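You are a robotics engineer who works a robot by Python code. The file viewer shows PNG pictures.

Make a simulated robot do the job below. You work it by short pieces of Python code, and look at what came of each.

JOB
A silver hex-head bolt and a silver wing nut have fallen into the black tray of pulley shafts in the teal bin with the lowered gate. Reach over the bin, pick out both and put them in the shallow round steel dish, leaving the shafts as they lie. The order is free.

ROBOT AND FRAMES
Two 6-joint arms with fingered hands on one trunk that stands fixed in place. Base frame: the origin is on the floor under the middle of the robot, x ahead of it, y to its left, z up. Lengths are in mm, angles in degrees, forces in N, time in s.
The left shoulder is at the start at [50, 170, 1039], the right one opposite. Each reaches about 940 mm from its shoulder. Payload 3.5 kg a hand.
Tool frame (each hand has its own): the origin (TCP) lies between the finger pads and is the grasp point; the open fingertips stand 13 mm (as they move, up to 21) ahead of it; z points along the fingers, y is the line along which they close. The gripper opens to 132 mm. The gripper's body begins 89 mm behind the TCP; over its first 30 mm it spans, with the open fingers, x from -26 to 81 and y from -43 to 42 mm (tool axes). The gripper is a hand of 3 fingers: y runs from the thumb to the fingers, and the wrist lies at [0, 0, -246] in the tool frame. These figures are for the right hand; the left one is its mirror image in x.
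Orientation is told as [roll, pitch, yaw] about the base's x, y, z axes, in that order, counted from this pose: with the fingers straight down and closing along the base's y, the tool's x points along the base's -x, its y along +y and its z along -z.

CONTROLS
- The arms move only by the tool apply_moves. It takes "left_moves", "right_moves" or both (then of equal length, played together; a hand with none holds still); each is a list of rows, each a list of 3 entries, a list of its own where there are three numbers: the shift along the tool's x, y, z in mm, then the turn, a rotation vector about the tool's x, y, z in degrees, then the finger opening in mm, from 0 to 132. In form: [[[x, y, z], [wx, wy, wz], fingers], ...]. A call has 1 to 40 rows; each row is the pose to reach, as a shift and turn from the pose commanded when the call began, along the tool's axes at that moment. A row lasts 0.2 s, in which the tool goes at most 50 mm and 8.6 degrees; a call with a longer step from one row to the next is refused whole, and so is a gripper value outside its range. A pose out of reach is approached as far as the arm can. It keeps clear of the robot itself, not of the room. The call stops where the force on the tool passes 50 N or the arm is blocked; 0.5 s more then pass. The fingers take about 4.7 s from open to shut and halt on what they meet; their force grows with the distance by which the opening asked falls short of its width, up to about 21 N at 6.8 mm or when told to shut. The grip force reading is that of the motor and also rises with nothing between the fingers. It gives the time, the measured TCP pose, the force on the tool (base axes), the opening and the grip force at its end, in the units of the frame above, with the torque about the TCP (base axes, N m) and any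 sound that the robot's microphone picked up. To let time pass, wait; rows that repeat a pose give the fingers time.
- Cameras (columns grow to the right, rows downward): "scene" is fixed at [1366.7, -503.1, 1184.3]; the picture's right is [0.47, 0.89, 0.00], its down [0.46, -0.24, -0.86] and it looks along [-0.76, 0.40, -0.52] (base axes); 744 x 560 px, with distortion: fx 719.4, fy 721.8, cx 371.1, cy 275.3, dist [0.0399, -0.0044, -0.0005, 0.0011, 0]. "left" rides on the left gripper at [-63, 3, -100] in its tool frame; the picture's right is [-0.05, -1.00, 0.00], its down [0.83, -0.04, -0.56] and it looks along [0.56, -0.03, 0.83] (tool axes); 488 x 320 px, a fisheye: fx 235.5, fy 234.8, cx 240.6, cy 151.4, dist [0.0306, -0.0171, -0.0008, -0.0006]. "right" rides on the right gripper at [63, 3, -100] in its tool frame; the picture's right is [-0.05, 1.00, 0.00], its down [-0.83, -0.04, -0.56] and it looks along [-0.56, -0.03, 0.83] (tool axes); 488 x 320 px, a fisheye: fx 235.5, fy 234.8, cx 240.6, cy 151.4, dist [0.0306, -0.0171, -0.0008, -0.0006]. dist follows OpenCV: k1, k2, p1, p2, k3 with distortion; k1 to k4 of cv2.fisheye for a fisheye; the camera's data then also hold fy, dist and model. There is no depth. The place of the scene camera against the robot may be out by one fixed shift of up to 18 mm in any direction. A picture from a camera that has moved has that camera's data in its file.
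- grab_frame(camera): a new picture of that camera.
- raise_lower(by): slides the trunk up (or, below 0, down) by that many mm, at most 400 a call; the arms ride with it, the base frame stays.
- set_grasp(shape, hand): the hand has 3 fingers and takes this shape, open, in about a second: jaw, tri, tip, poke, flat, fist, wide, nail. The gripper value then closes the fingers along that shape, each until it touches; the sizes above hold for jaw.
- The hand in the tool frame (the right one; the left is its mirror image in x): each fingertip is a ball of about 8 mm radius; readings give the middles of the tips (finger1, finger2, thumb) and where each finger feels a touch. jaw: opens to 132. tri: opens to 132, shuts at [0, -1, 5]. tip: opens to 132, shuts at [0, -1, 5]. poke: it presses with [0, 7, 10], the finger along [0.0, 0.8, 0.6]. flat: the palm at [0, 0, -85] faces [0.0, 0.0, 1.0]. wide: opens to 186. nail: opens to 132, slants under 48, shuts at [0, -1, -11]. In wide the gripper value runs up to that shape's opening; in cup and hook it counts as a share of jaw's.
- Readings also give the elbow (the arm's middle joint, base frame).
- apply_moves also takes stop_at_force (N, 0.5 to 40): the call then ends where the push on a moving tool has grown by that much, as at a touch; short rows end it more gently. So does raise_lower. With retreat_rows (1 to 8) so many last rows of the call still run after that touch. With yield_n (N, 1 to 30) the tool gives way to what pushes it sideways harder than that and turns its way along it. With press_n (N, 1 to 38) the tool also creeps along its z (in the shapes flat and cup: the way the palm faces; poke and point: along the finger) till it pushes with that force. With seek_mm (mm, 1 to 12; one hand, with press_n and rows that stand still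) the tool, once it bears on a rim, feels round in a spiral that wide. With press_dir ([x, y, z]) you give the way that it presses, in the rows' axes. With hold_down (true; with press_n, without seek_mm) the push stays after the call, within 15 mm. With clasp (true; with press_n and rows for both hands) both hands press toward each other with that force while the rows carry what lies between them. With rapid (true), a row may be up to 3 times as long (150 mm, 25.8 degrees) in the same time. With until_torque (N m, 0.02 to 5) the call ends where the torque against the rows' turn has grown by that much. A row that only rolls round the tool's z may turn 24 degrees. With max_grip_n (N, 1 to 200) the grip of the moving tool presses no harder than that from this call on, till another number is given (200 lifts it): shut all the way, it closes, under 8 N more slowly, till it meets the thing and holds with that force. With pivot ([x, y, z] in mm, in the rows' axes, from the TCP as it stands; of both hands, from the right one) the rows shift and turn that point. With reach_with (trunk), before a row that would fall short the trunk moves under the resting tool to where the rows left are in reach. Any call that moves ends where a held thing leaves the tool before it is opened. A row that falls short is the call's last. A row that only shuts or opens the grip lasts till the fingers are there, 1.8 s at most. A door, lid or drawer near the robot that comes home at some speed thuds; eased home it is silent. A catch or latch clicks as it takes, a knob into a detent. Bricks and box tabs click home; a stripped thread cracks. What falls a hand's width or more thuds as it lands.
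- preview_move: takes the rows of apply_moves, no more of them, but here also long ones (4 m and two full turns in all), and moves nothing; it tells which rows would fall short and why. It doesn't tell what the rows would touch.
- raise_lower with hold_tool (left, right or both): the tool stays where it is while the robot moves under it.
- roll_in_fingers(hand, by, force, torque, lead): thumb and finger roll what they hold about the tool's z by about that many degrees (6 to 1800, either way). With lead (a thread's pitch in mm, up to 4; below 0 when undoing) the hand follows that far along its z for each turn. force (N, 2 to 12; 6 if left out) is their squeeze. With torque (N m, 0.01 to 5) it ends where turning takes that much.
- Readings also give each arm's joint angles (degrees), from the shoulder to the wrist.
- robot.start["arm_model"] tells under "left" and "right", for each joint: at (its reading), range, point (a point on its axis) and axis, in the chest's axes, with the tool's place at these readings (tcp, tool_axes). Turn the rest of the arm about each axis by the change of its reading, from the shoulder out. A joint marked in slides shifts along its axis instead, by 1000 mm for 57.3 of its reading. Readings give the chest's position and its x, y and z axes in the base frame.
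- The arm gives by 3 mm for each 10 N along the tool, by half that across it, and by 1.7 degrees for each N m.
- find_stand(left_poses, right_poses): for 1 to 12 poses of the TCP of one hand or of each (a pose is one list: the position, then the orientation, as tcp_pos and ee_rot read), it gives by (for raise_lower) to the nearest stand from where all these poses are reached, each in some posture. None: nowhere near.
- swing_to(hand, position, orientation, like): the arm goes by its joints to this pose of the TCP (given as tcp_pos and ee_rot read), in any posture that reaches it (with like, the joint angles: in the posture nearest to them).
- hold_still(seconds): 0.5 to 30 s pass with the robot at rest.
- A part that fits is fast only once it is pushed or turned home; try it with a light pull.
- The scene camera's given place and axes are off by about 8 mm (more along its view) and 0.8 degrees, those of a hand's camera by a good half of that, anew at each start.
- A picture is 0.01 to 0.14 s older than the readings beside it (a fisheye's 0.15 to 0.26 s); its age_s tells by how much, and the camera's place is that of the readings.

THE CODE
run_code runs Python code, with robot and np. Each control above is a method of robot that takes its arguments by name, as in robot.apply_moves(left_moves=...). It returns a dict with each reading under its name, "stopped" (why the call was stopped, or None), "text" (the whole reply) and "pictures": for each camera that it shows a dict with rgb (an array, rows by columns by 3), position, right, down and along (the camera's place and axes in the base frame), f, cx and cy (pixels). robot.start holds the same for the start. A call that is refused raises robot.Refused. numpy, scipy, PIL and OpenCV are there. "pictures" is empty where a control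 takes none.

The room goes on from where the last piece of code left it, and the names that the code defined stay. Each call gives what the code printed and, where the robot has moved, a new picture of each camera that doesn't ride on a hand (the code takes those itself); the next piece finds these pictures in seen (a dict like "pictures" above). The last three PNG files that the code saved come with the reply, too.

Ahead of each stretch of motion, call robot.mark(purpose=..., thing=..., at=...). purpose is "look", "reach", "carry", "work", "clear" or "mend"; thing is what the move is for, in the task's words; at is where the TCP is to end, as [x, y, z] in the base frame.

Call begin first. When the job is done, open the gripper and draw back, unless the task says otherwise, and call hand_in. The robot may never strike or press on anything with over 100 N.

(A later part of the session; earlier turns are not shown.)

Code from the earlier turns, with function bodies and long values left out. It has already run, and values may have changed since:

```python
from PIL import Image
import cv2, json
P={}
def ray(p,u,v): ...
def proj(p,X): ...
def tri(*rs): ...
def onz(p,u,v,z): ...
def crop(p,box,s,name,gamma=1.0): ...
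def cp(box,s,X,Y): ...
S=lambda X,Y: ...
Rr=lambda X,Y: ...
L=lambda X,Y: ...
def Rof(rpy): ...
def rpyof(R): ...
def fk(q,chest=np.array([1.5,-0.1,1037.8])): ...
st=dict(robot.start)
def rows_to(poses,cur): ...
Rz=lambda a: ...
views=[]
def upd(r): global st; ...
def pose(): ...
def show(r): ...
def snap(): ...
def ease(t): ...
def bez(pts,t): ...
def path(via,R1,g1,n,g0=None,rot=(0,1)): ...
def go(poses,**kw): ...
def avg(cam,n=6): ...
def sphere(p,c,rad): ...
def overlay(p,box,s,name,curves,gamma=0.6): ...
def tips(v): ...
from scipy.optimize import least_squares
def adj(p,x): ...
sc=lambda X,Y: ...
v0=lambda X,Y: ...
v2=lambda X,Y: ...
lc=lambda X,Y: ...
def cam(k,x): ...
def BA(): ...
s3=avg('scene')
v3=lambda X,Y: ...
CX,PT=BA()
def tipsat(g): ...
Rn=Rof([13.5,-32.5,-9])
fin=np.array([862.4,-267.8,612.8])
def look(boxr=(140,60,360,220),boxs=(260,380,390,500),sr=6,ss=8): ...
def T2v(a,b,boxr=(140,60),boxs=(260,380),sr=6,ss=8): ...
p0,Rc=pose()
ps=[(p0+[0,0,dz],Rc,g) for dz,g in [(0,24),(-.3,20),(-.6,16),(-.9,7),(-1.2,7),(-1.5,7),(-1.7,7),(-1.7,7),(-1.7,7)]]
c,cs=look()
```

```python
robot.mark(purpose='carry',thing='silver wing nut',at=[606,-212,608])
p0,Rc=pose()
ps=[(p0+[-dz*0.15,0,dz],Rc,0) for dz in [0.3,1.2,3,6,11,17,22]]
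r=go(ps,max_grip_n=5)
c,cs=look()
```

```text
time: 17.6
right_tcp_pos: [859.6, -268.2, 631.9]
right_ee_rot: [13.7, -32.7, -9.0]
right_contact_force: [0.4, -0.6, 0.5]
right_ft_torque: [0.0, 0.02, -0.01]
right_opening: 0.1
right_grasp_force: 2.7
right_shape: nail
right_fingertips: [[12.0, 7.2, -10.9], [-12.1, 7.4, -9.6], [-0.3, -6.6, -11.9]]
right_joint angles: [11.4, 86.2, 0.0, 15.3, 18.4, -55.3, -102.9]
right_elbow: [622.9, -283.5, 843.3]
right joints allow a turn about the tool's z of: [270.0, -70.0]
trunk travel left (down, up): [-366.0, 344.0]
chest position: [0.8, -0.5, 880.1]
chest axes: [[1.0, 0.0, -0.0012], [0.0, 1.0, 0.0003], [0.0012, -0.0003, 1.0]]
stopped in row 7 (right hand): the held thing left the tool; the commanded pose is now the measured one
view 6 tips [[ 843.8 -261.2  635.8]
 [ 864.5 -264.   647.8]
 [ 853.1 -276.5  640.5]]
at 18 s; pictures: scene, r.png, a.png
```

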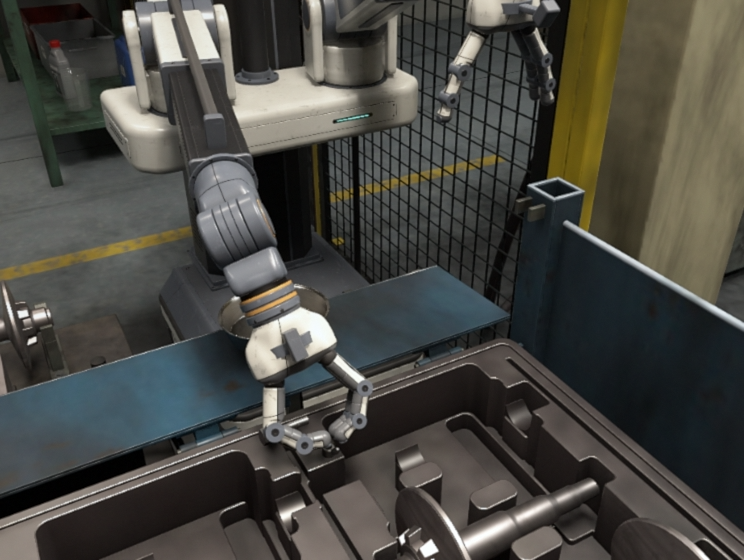

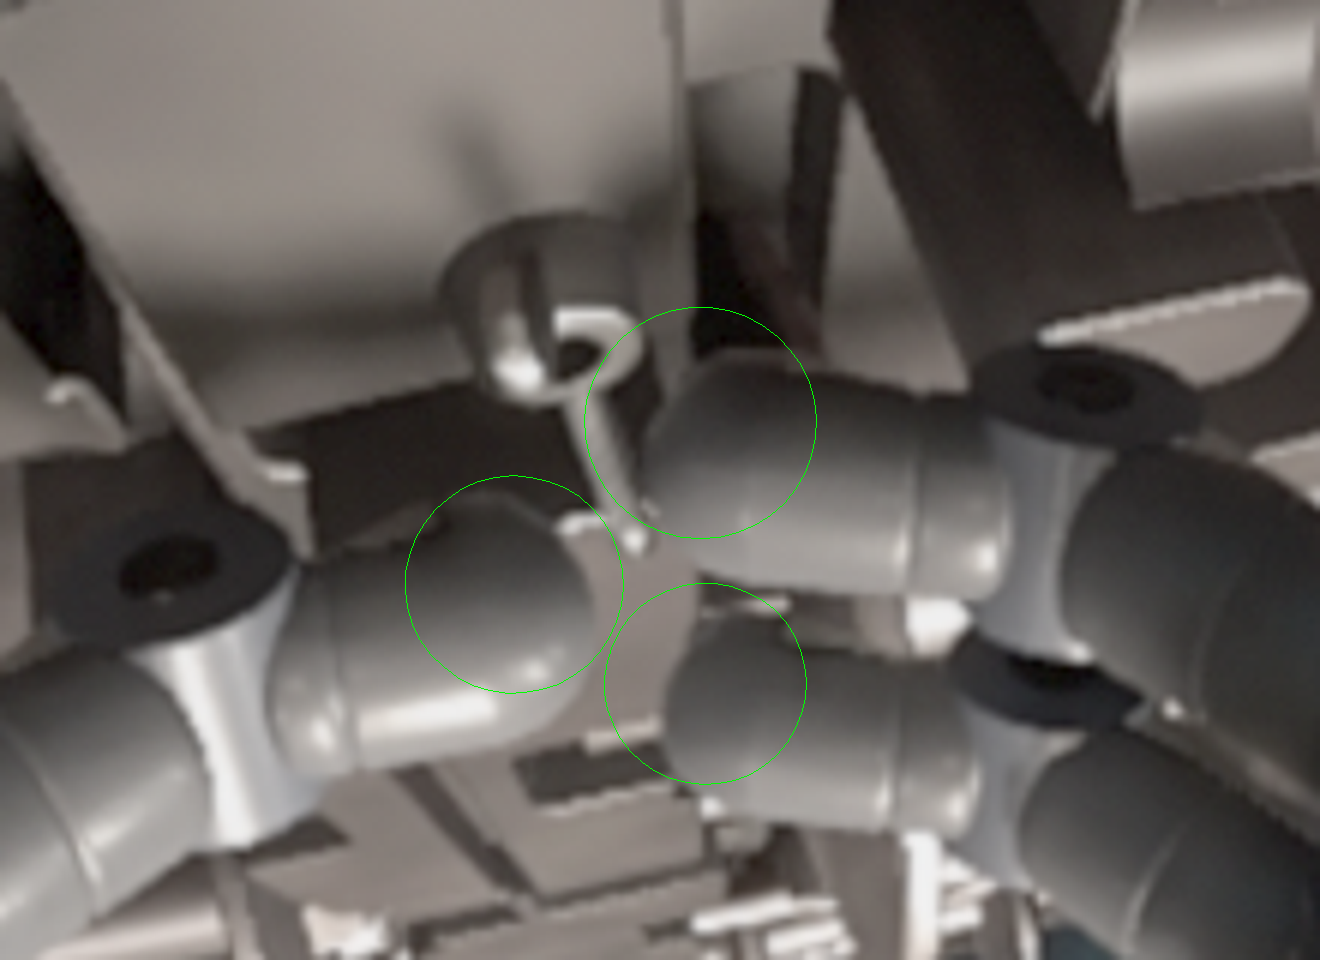

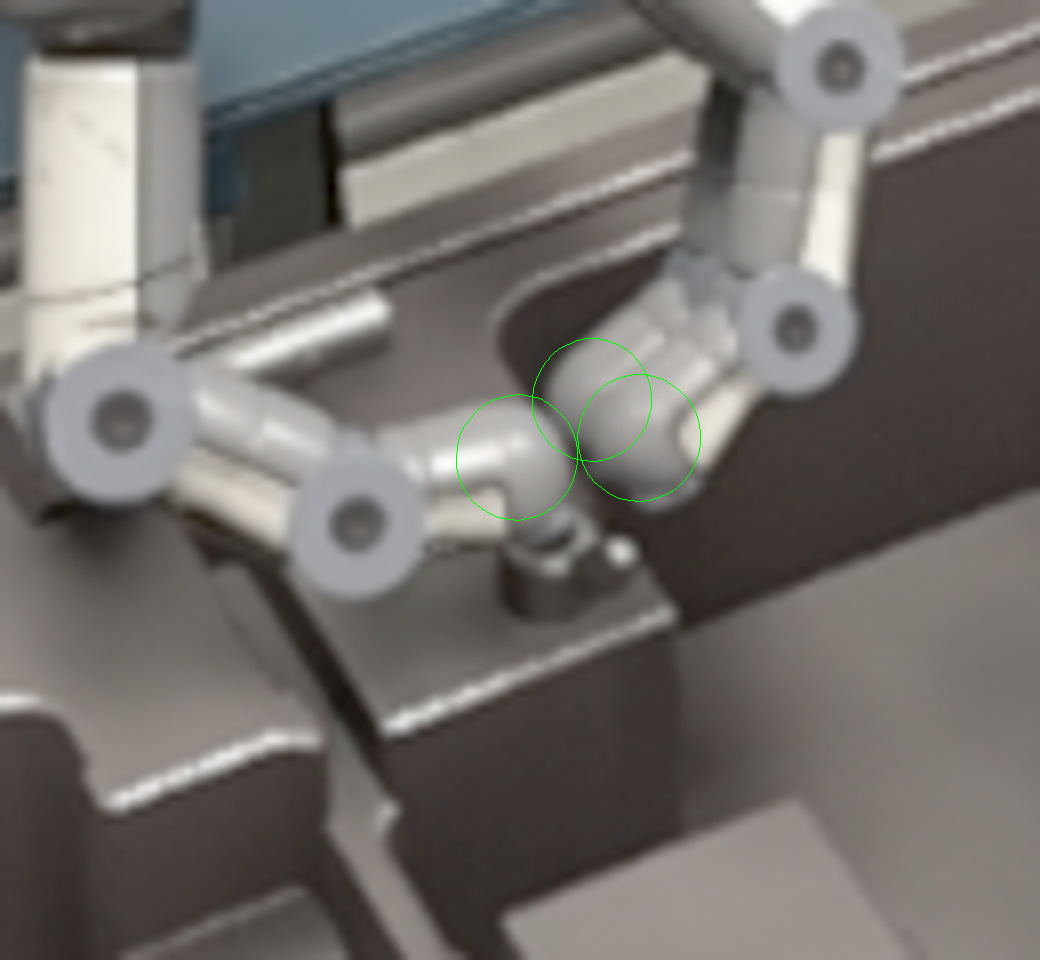

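```python
c,cs=look(boxr=(190,70,290,170),boxs=(300,420,360,475),sr=11,ss=16)
crop(c,(190,70,290,170),11,'r.png',0.55); crop(cs,(300,420,360,475),16,'a.png',0.55)
crop(c,(0,0,488,320),3,'b.png',0.6)
```

```text
view 7 tips [[ 843.8 -261.2  635.8]
 [ 864.5 -264.   647.8]
 [ 853.1 -276.5  640.5]]
at 18 s; pictures: r.png, a.png, b.png
```

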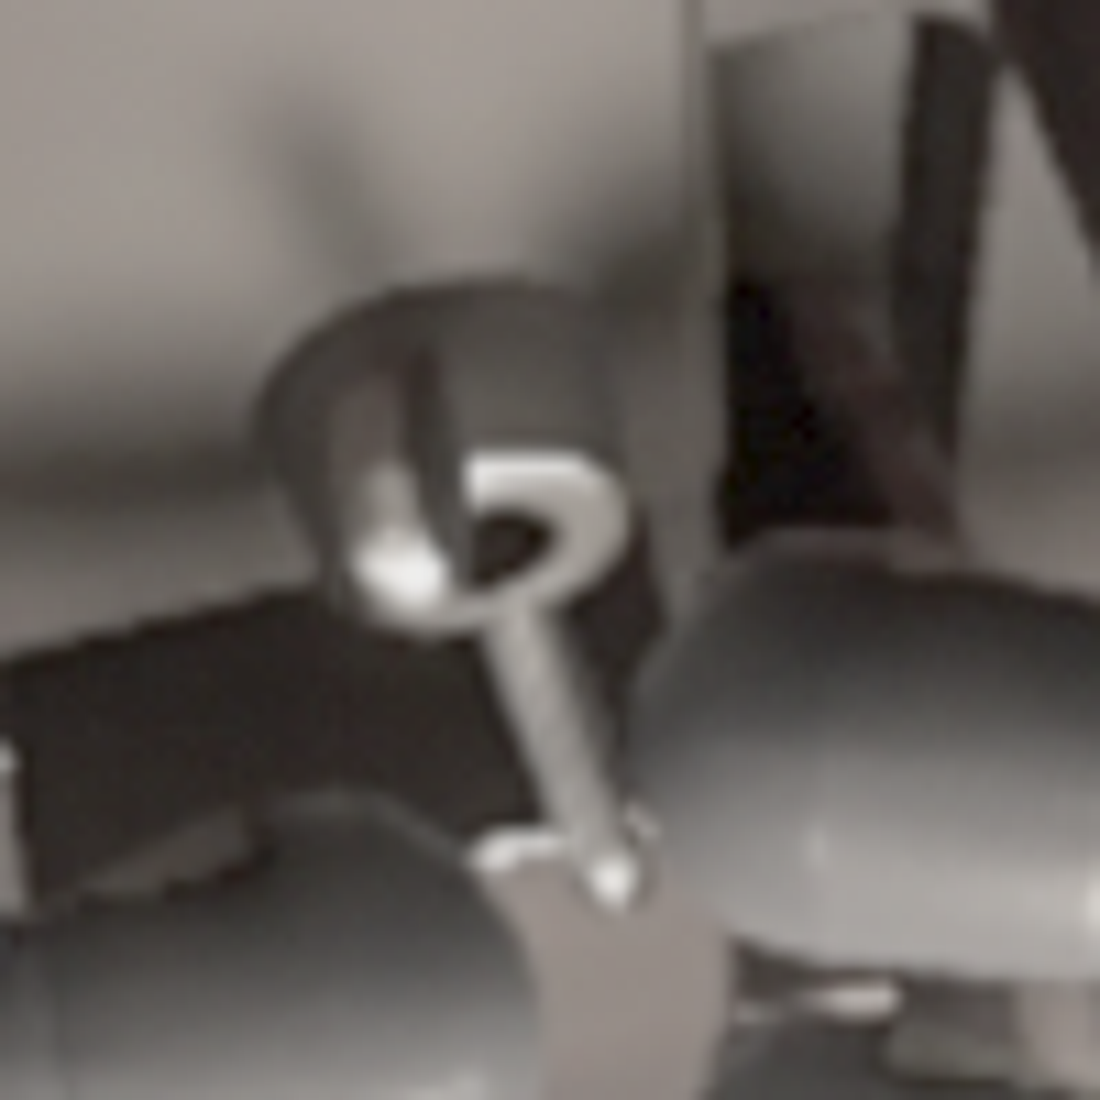

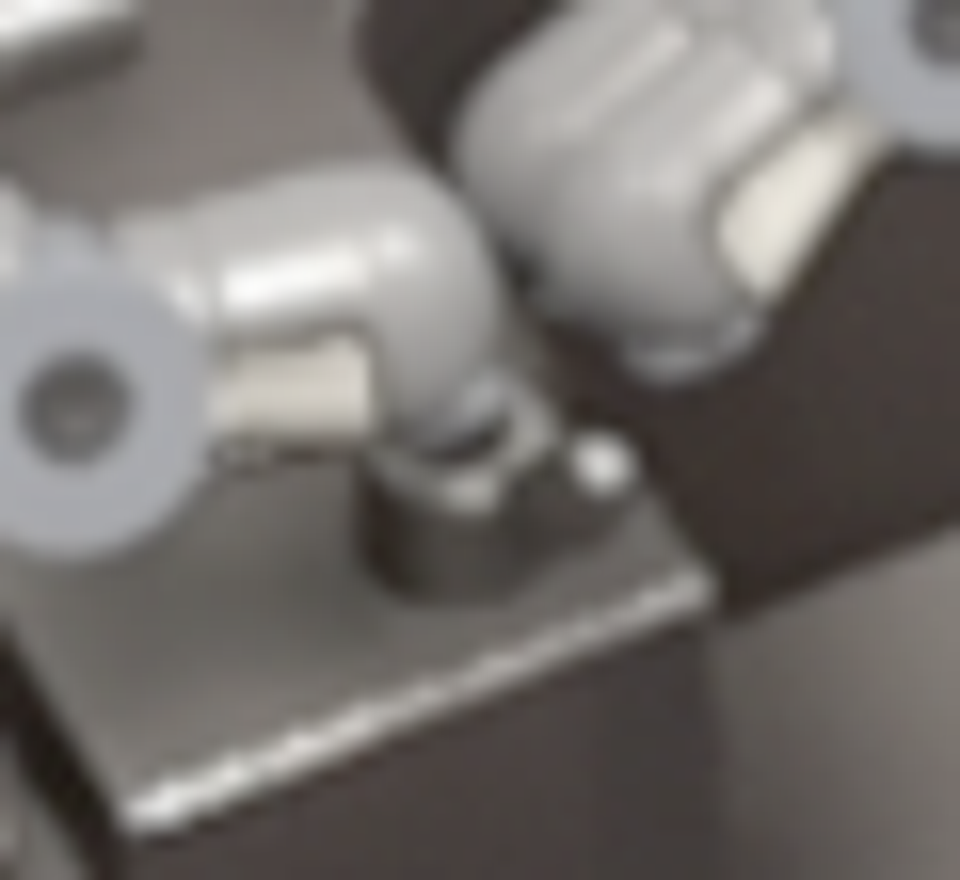

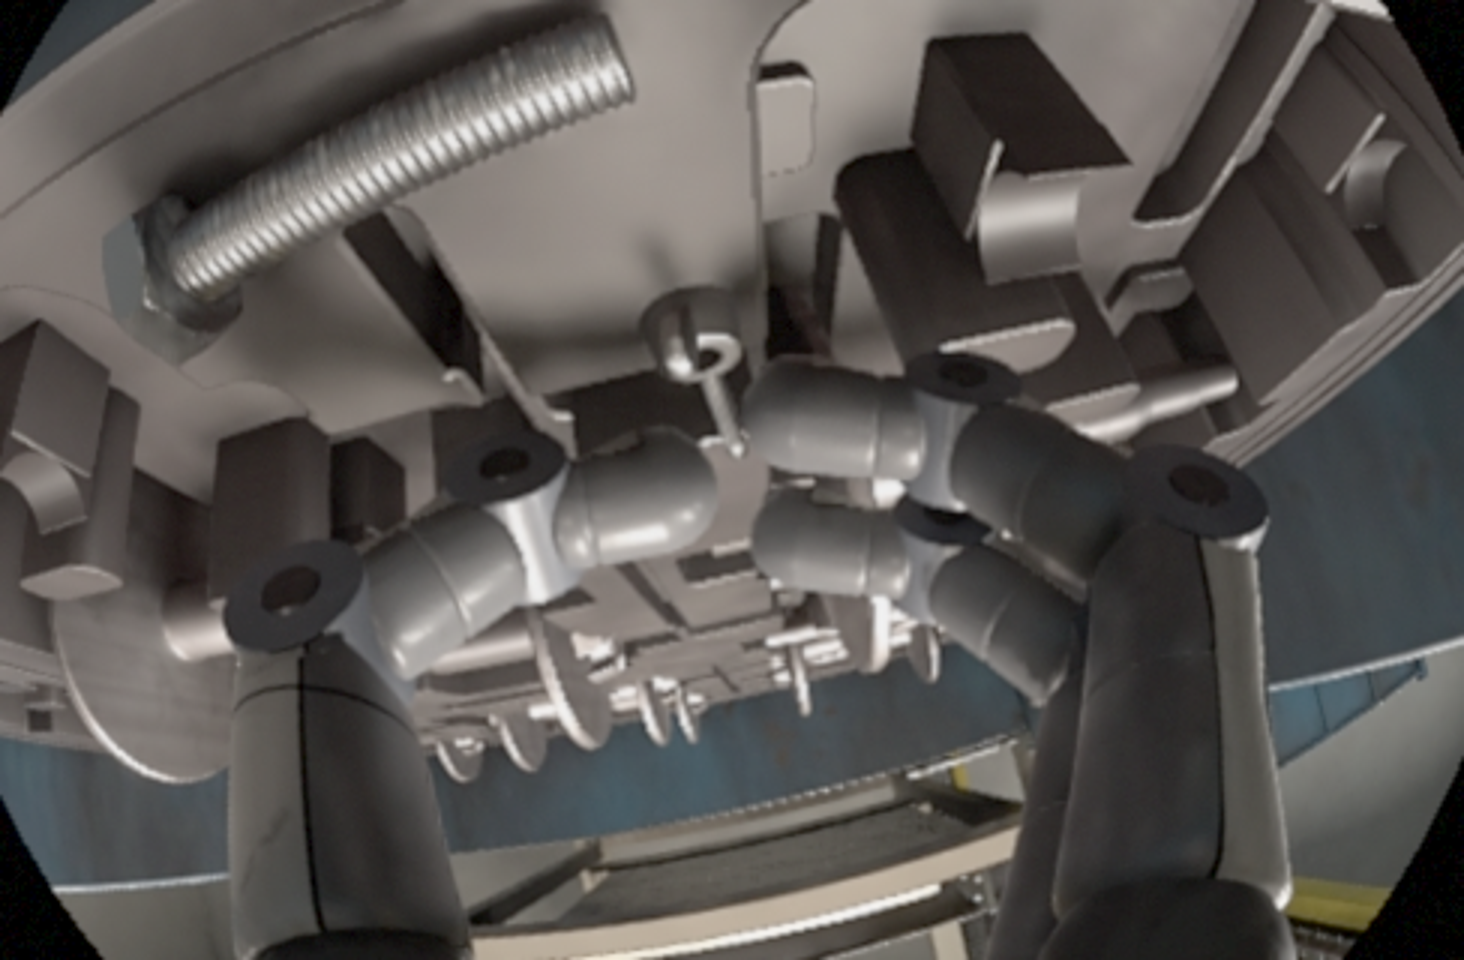

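```python
import time
kw=dict(boxr=(190,70),boxs=(300,420),sr=11,ss=16)
print('top',T2v((482,545),(460,428),**kw))
print('base',T2v((432,385),(457,530),**kw))
print('wf',T2v((612,880),(600,463),**kw))
print('wn',onz(c,*cp((190,70),11,400,572),628.1))
print('C2',tri(ray(c,*cp((0,0),3,530,400)),ray(cs,*cp((300,420),16,128,818))))
print(np.abs(views[6][0]['rgb'].astype(int)-views[7][0]['rgb']).max(), views[7][0]['age_s'])
# finger joints (dark hubs) in hand camera -> tool frame, assuming hub face x
def tool_on_x(v,cc,uv,x):
    o,d=ray(cc,*uv); o=v[2].T@(o-v[1]); d=v[2].T@d
    return o+d*(x-o[0])/d[0]
for k,th,f1 in [(4,(15,565),(1243,395)),(5,(158,565),(1133,390)),(6,(170,565),(1085,387))]:
    cc=cam(k,CX)
    print(k,tool_on_x(views[k],cc,cp((140,60),6,*th),10),views[k][3][2],tool_on_x(views[k],cc,cp((140,60),6,*f1),21),views[k][3][0])
```

```text
top (array([ 851.3, -270.4,  623.1]), [1.3, 1.3])
base (array([ 851.6, -270.9,  614.3]), [1.4, 1.4])
wf (array([ 867.3, -267.7,  632.7]), [1.1, 1.1])
wn [ 844.4 -272.7  628.1]
C2 (array([ 865.2, -301.4,  615. ]), [1.1, 1.1])
3 0.228
4 [ 10.  -42.3 -17.5] [  0.5 -22.9 -12.2] [ 21.   39.8 -20. ] [ 12.8  21.7 -11.1]
5 [ 10.  -28.7 -20.7] [ -0.1 -10.1 -12.9] [ 21.   34.6 -21.9] [ 12.2  13.1 -10.6]
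6 [ 10.  -27.6 -23.3] [ -0.3  -6.6 -11.9] [ 21.   29.4 -24.4] [ 12.    7.2 -10.9]
at 18 s; pictures: none, as the robot has not moved
```

```python
r=upd(robot.hold_still(seconds=0.5)); show(r)
c,cs=look(boxr=(170,50,320,200),boxs=(295,405,365,475),sr=8,ss=14)
```

```text
time: 18.1
right_tcp_pos: [859.6, -268.2, 631.6]
right_ee_rot: [13.7, -32.7, -9.0]
right_contact_force: [0.9, -0.4, 0.4]
right_mean force: [-0.21, 0.01, 0.12]
right_ft_torque: [-0.01, -0.04, -0.05]
right_opening: 0.1
right_grasp_force: 2.9
right_shape: nail
right_fingertips: [[11.5, 4.5, -11.6], [-12.3, 5.3, -12.2], [-0.5, -5.1, -12.9]]
right_joint angles: [11.4, 86.1, 0.0, 15.3, 18.4, -55.3, -102.9]
right_elbow: [622.9, -283.5, 843.3]
trunk travel left (down, up): [-366.0, 344.0]
chest position: [0.8, -0.5, 880.1]
chest axes: [[1.0, 0.0, -0.0013], [0.0, 1.0, 0.0003], [0.0013, -0.0003, 1.0]]
view 8 tips [[ 843.7 -264.   635.8]
 [ 863.2 -266.5  649.3]
 [ 852.7 -275.2  641.4]]
at 18 s; pictures: scene, r.png, a.png
```

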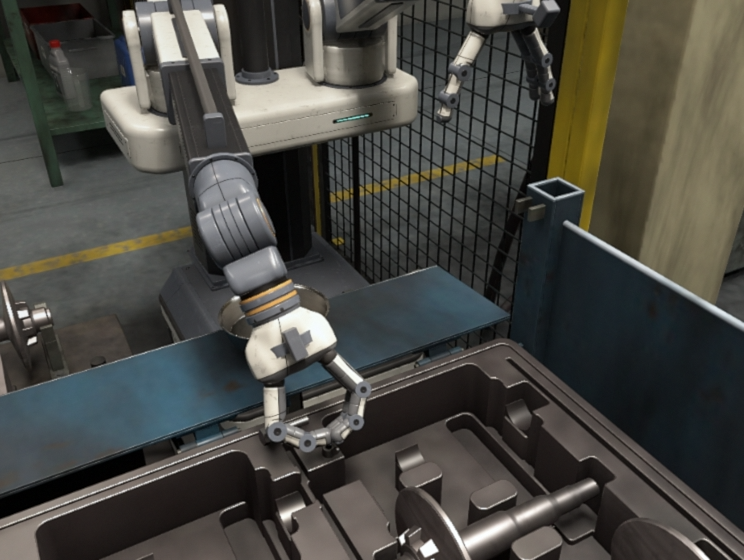

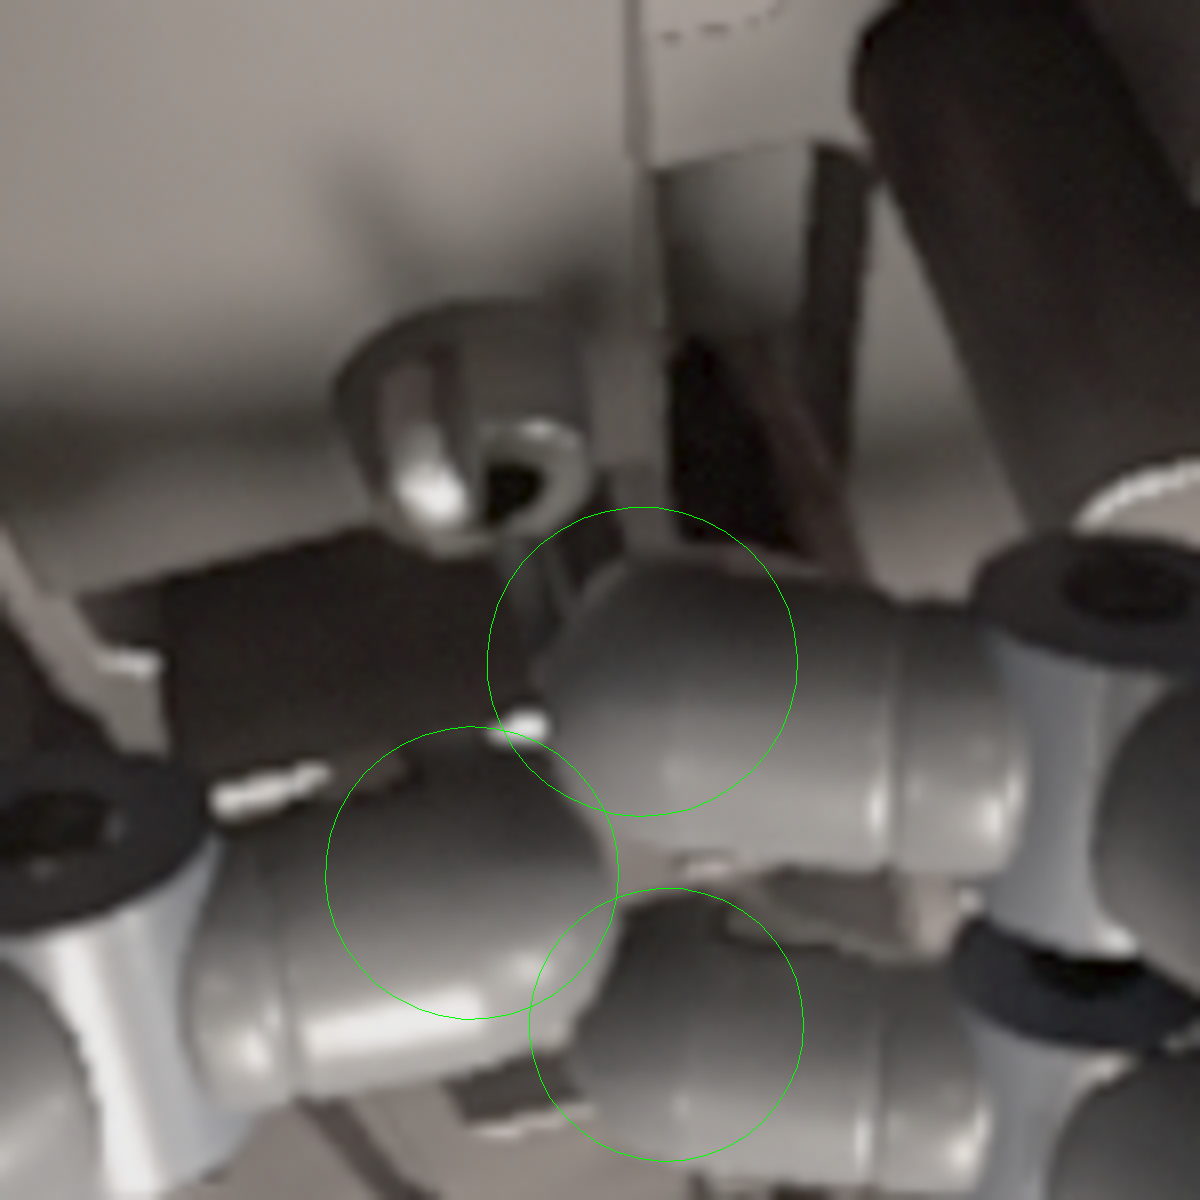

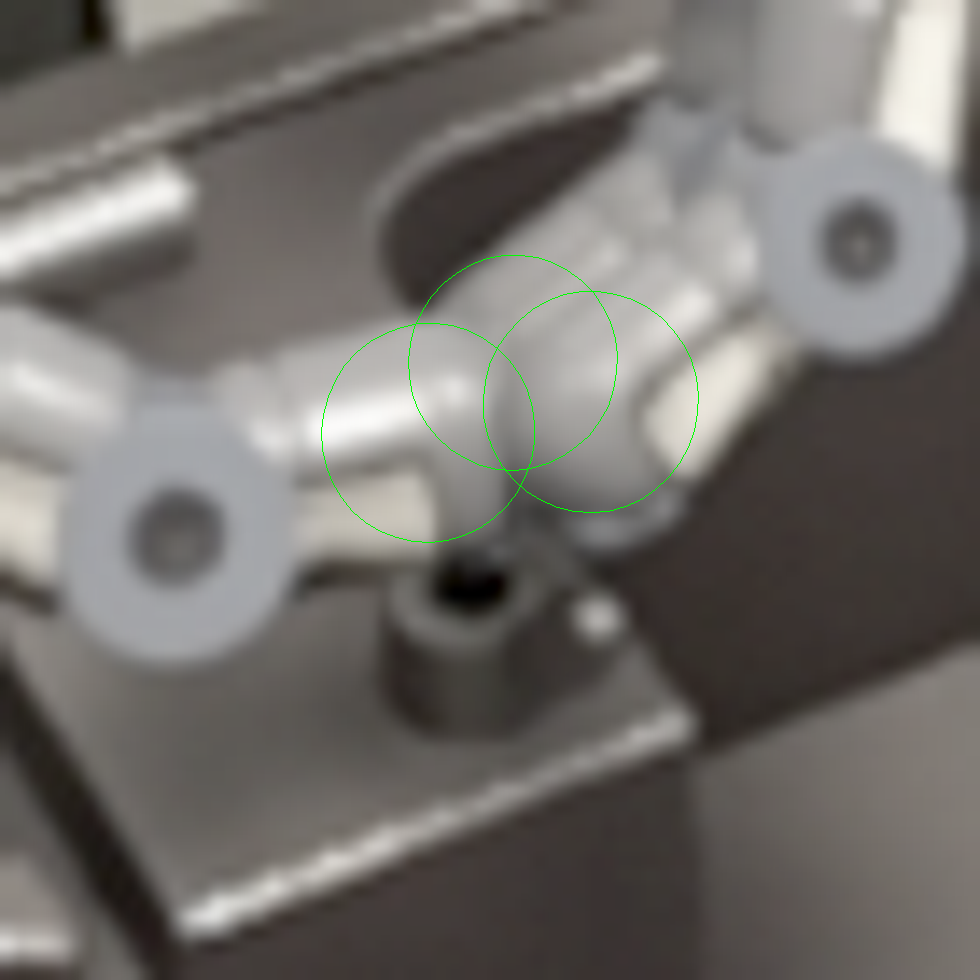

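```python
kw=dict(boxr=(170,50),boxs=(295,405),sr=8,ss=14)
top,e=T2v((488,487),(470,588),**kw); print('top',top,e)
print('C2',T2v((72,600),(185,925),**kw))
print('top from scene',onz(cs,*cp((295,405),14,470,588),618.6))
wf=onz(cs,*cp((295,405),14,597,617),627.8); wn=onz(c,*cp((170,50),8,435,495),628.1)
print(wf,wn,np.degrees(np.arctan2(*(wf-wn)[1::-1])))
def rect(p,o,a,b,ra,rb,s,gamma=.5):
    A,B=np.meshgrid(np.arange(ra[0],ra[1],1/s),np.arange(rb[1],rb[0],-1/s))
    uv=proj(p,(o+A[...,None]*a+B[...,None]*b).reshape(-1,3)).reshape(*A.shape,2).astype(np.float32)
    im=cv2.remap(p['rgb'],uv[...,0],uv[...,1],cv2.INTER_CUBIC)
    im=(255*(im/255.)**gamma).astype(np.uint8)
    for x in range(int(np.ceil(ra[0]/5))*5,int(ra[1]),5):
        for y in range(int(np.ceil(rb[0]/5))*5,int(rb[1]),5):
            cv2.circle(im,(int((x-ra[0])*s),int((rb[1]-y)*s)),3 if x==0 or y==0 else 2,(255,0,0) if x==0 or y==0 else (0,255,0),-1)
    return im
az=np.arctan2(*(wf-wn)[1::-1]); a=np.array([np.cos(az),np.sin(az),0]); Z=np.array([0,0,1.])
o=np.array([*onz(cs,*cp((295,405),14,470,588),618.6)[:2],610.7])
i1=rect(cs,o,a,Z,(-25,25),(-3,23),22)
i2=rect(adj(s3,CX[:6]),np.array([850.5,-270.5,610.7]),np.array([1.,0,0]),Z,(-25,25),(-3,23),22)
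Image.fromarray(np.vstack([i1,i2])).save('a.png')
```

```text
top [ 848.6 -270.1  619.8] [0.6, 0.6]
C2 (array([ 862.2, -299.5,  611.5]), [1.6, 1.6])
top from scene [ 847.5 -270.3  618.6]
[ 863.4 -266.8  627.8] [ 835.8 -272.4  628.1] 11.488634585087013
at 18 s; pictures: a.png
```

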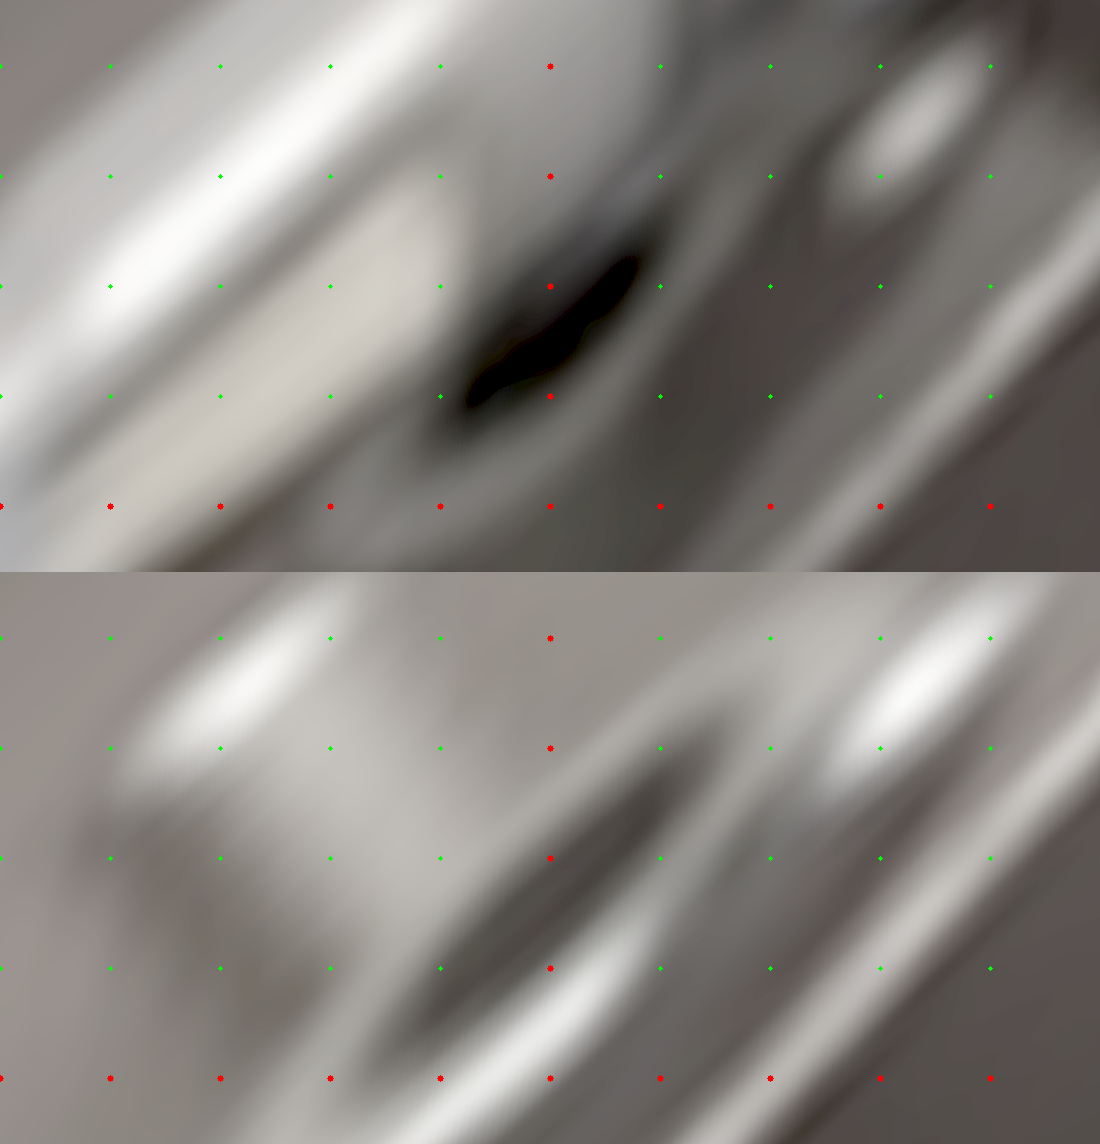

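```python
csn=adj(P['scene'],CX[:6])
def hub(k,uvh,uvs,xc):
    v=views[k]; cc=cam(k,CX)
    def f(x):
        return np.concatenate([proj(cc,v[1]+v[2]@[xc+x[2],x[0],x[1]])[0]-uvh,proj(csn,v[1]+v[2]@[xc-x[2],x[0],x[1]])[0]-uvs])
    s=least_squares(f,[0,-20,9]); return s.x,s.fun
print(hub(5,cp((140,60),6,158,565),cp((260,380),8,358,635),0))
print(hub(4,cp((140,60),6,15,565),cp((260,380),8,275,677),0))
for k,uv in [(5,(128,528)),(4,(72,520))]:
    print(k,tool_on_x(views[k],csn,cp((260,380),8,*uv),-11.5))
crop(views[8][0],(0,0,488,320),3,'b.png',0.6)
crop(views[3][0],(0,0,488,320),3,'r.png',0.6)
```

```text
(array([-30.6, -16.7,   7.3]), array([-0.3,  0.2,  0.8,  0.1]))
(array([-43.3, -16. ,   8.9]), array([-0.1,  0.1,  0.3,  0.1]))
5 [-11.5 -52.4 -44.8]
4 [-11.5 -58.6 -47.3]
at 18 s; pictures: b.png, r.png
```

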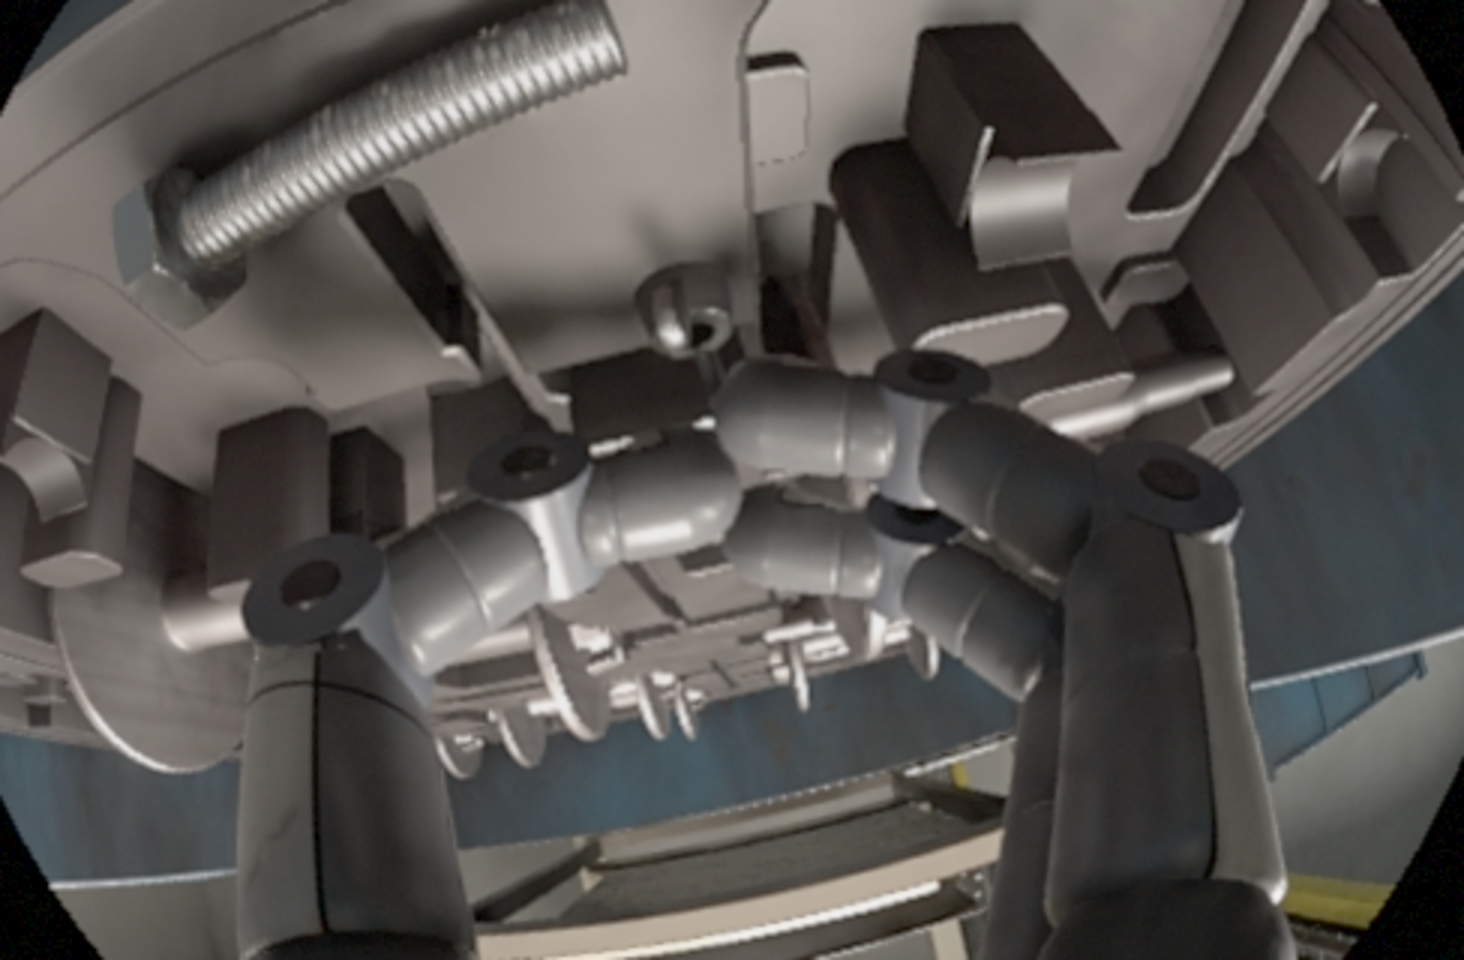

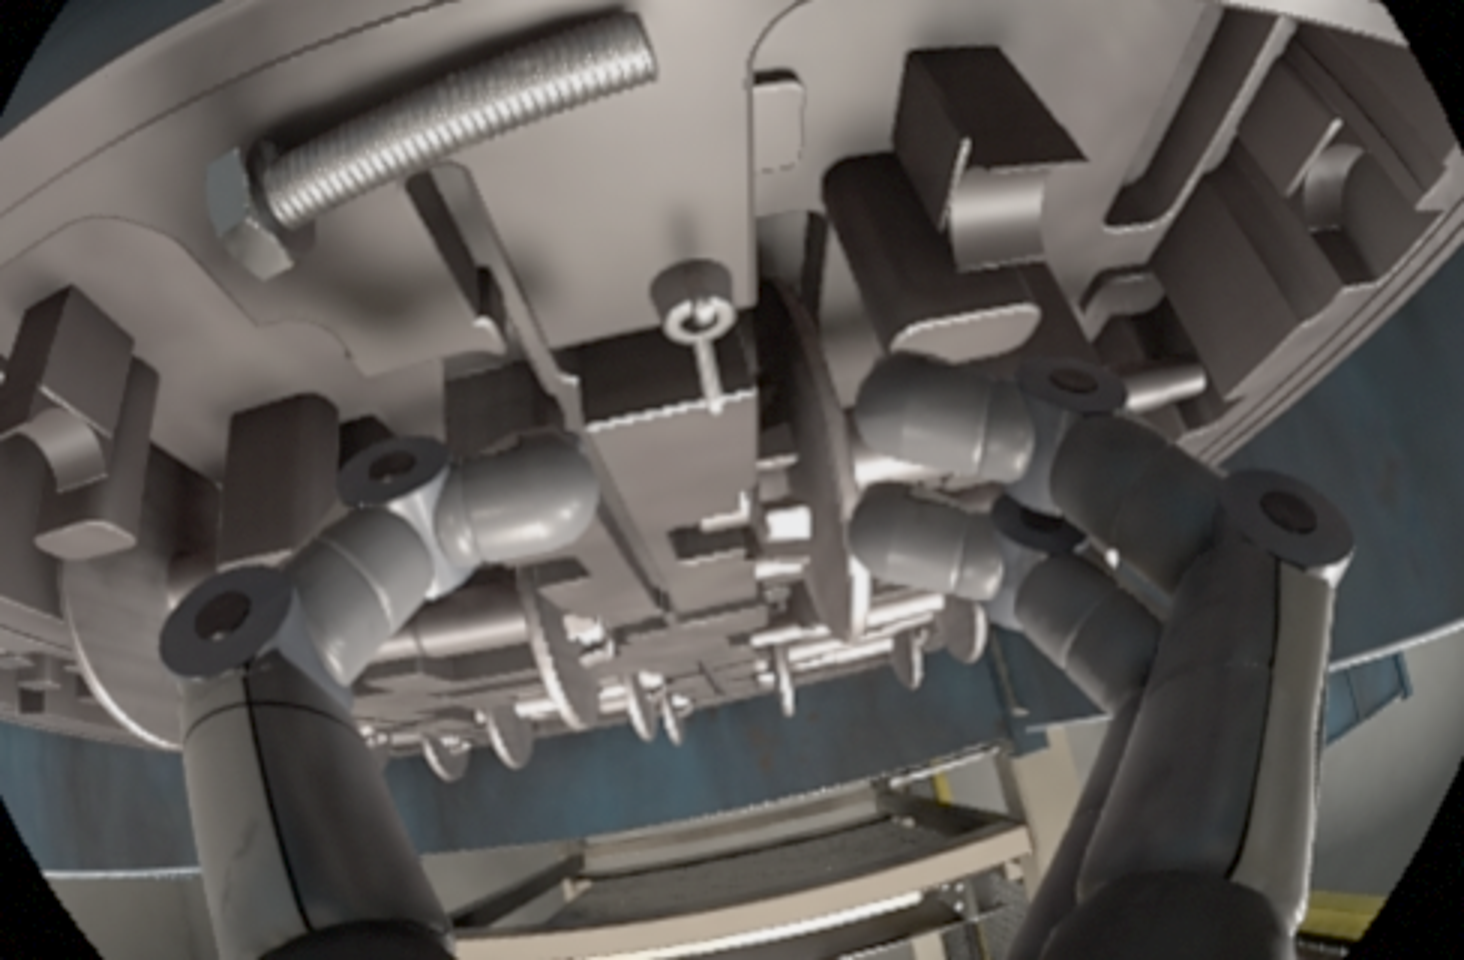

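```python
NO=np.array([848.0,-270.2,610.9]); az=np.radians(11.5)
NF=np.array([[np.cos(az),np.sin(az),0],[-np.sin(az),np.cos(az),0],[0,0,1]])
def cyl(cn,r,hw):
    t=np.linspace(0,2*np.pi,24); return np.array([[x,cn[0]+r*np.cos(u),cn[1]+r*np.sin(u)] for x in (-hw,0,hw) for u in t])
def segd(X,a,b):
    d=b-a; t=np.clip((X-a)@d/(d@d),0,1); return np.linalg.norm(X-a-t[:,None]*d,axis=1)
tp=np.array([[12,7,-11.3],[-12,6,-11.6],[0,-7.4,-12.7]])
for rpy in [[14,-30,-29],[14,-32,-22],[17,-31,-25],[18,-32,-22],[20,-32,-25],[20,-33,-22],[22,-33,-25]]:
    Rn=Rof(rpy); t=tp@Rn.T; M=NO+NF.T@[13.0,0,11.8]; fin=M-(t[0]+t[2])/2
    pip=cyl((-55,-46),11,11.5)@Rn.T+fin; dip=cyl((-35.5,-17),9.3,9)@Rn.T+fin
    op=tipsat(15)@Rn.T+fin
    print(rpy,fin,'reach',round(np.linalg.norm(fin-246*Rn[:,2]-[49.8,-170,881]),1),'pip-bolt',round(segd(pip,PT['btip'],PT['bhead']).min()-5,1),'dip h',round(dip[:,2].mean()-610.9,1),round(dip[:,2].min()-610.9,1))
    print('   closed',((t+fin-NO)@NF.T).tolist().__repr__()[:0],((t+fin-NO)@NF.T)[[0,2]].ravel(),'open',((op-NO)@NF.T)[[0,2]].ravel())
v=views[4]; dip=cyl((-43.3,-16),9.3,9)@v[2].T+v[1]; print(dip[:,2].mean()-610.9,dip[dip[:,2].argmin()])
```

```text
[14, -30, -29] [ 871.9 -270.2  615.7] reach 697.7 pip-bolt 4.5 dip h 11.7 -0.9
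   closed  [13.3  9.2  9.7 12.7 -9.2 13.9] open [ 17.   15.3  11.    8.1 -15.3  12.1]
[14, -32, -22] [ 872.3 -268.9  616. ] reach 694.1 pip-bolt 6.0 dip h 11.9 -0.8
   closed  [12.2  9.1  9.5 13.8 -9.1 14.1] open [ 15.1  15.7  10.8  10.  -15.8  12.3]
[17, -31, -25] [ 872.3 -268.9  616. ] reach 694.5 pip-bolt 2.9 dip h 10.2 -2.5
   closed  [12.5  9.2  9.9 13.5 -9.2 13.7] open [ 15.5  15.7  11.6   9.6 -15.7  11.5]
[18, -32, -22] [ 872.5 -268.2  616.3] reach 693.3 pip-bolt 3.8 dip h 9.9 -2.9
   closed  [12.   9.2  9.9 14.  -9.2 13.7] open [ 14.5  15.8  11.6  10.6 -15.9  11.4]
[20, -32, -25] [ 872.5 -268.4  616.4] reach 690.7 pip-bolt 1.0 dip h 8.8 -3.9
   closed  [12.3  9.2 10.2 13.7 -9.2 13.4] open [ 15.1  15.7  12.1  10.  -15.8  11. ]
[20, -33, -22] [ 872.7 -267.8  616.6] reach 690.4 pip-bolt 2.9 dip h 9.0 -3.8
   closed  [11.9  9.2 10.  14.1 -9.2 13.6] open [ 14.2  15.8  11.9  10.9 -15.9  11.1]
[22, -33, -25] [ 872.7 -268.   616.7] reach 687.6 pip-bolt 0.0 dip h 8.0 -4.8
   closed  [12.2  9.2 10.2 13.8 -9.2 13.4] open [ 14.7  15.8  12.3  10.4 -15.8  10.7]
9.690199798902427 [ 849.4 -313.9  607.9]
at 18 s; pictures: none, as the robot has not moved
```

```python
Rn=Rof([14.5,-32,-24]); t=tp@Rn.T; M=NO+NF.T@[13.0,0,11.8]; fin=M-(t[0]+t[2])/2; print(fin)
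robot.mark(purpose='mend',thing='silver wing nut',at=list(map(float,fin)))
p0,_=pose()
ps=path([fin+[0,0,20],fin+[0,0,12],fin],Rn,15,9,rot=(0,0.75))
ps+=[ps[-1]]
r=go(ps,stop_at_force=4)
c,cs=look(boxr=(170,70,320,220),boxs=(295,410,375,490),sr=8,ss=12)
print((tips(views[-1])-NO)@NF.T)
```

```text
[ 872.3 -269.2  616.1]
time: 20.3
right_tcp_pos: [872.4, -269.1, 617.4]
right_ee_rot: [14.5, -32.3, -23.9]
right_contact_force: [-0.3, 0.0, 0.0]
right_ft_torque: [-0.01, -0.04, 0.0]
right_opening: 14.9
right_grasp_force: 0.0
right_shape: nail
right_fingertips: [[12.8, 15.2, -11.4], [-11.8, 15.0, -11.5], [-0.2, -16.6, -11.7]]
right_joint angles: [8.6, 84.9, 0.0, 15.6, 7.7, -50.6, -81.9]
right_elbow: [630.9, -258.2, 827.4]
right joints allow a turn about the tool's z of: [250.0, -90.0]
trunk travel left (down, up): [-366.0, 344.0]
chest position: [0.8, -0.5, 880.1]
chest axes: [[1.0, 0.0, -0.0013], [0.0, 1.0, 0.0003], [0.0013, -0.0003, 1.0]]
view 9 tips [[ 860.1 -250.7  623.1]
 [ 879.  -259.3  636.3]
 [ 861.4 -285.   623.6]]
[[ 15.7  16.7  12.2]
 [ 32.5   4.5  25.4]
 [ 10.1 -17.2  12.7]]
at 20 s; pictures: scene, r.png, a.png
```

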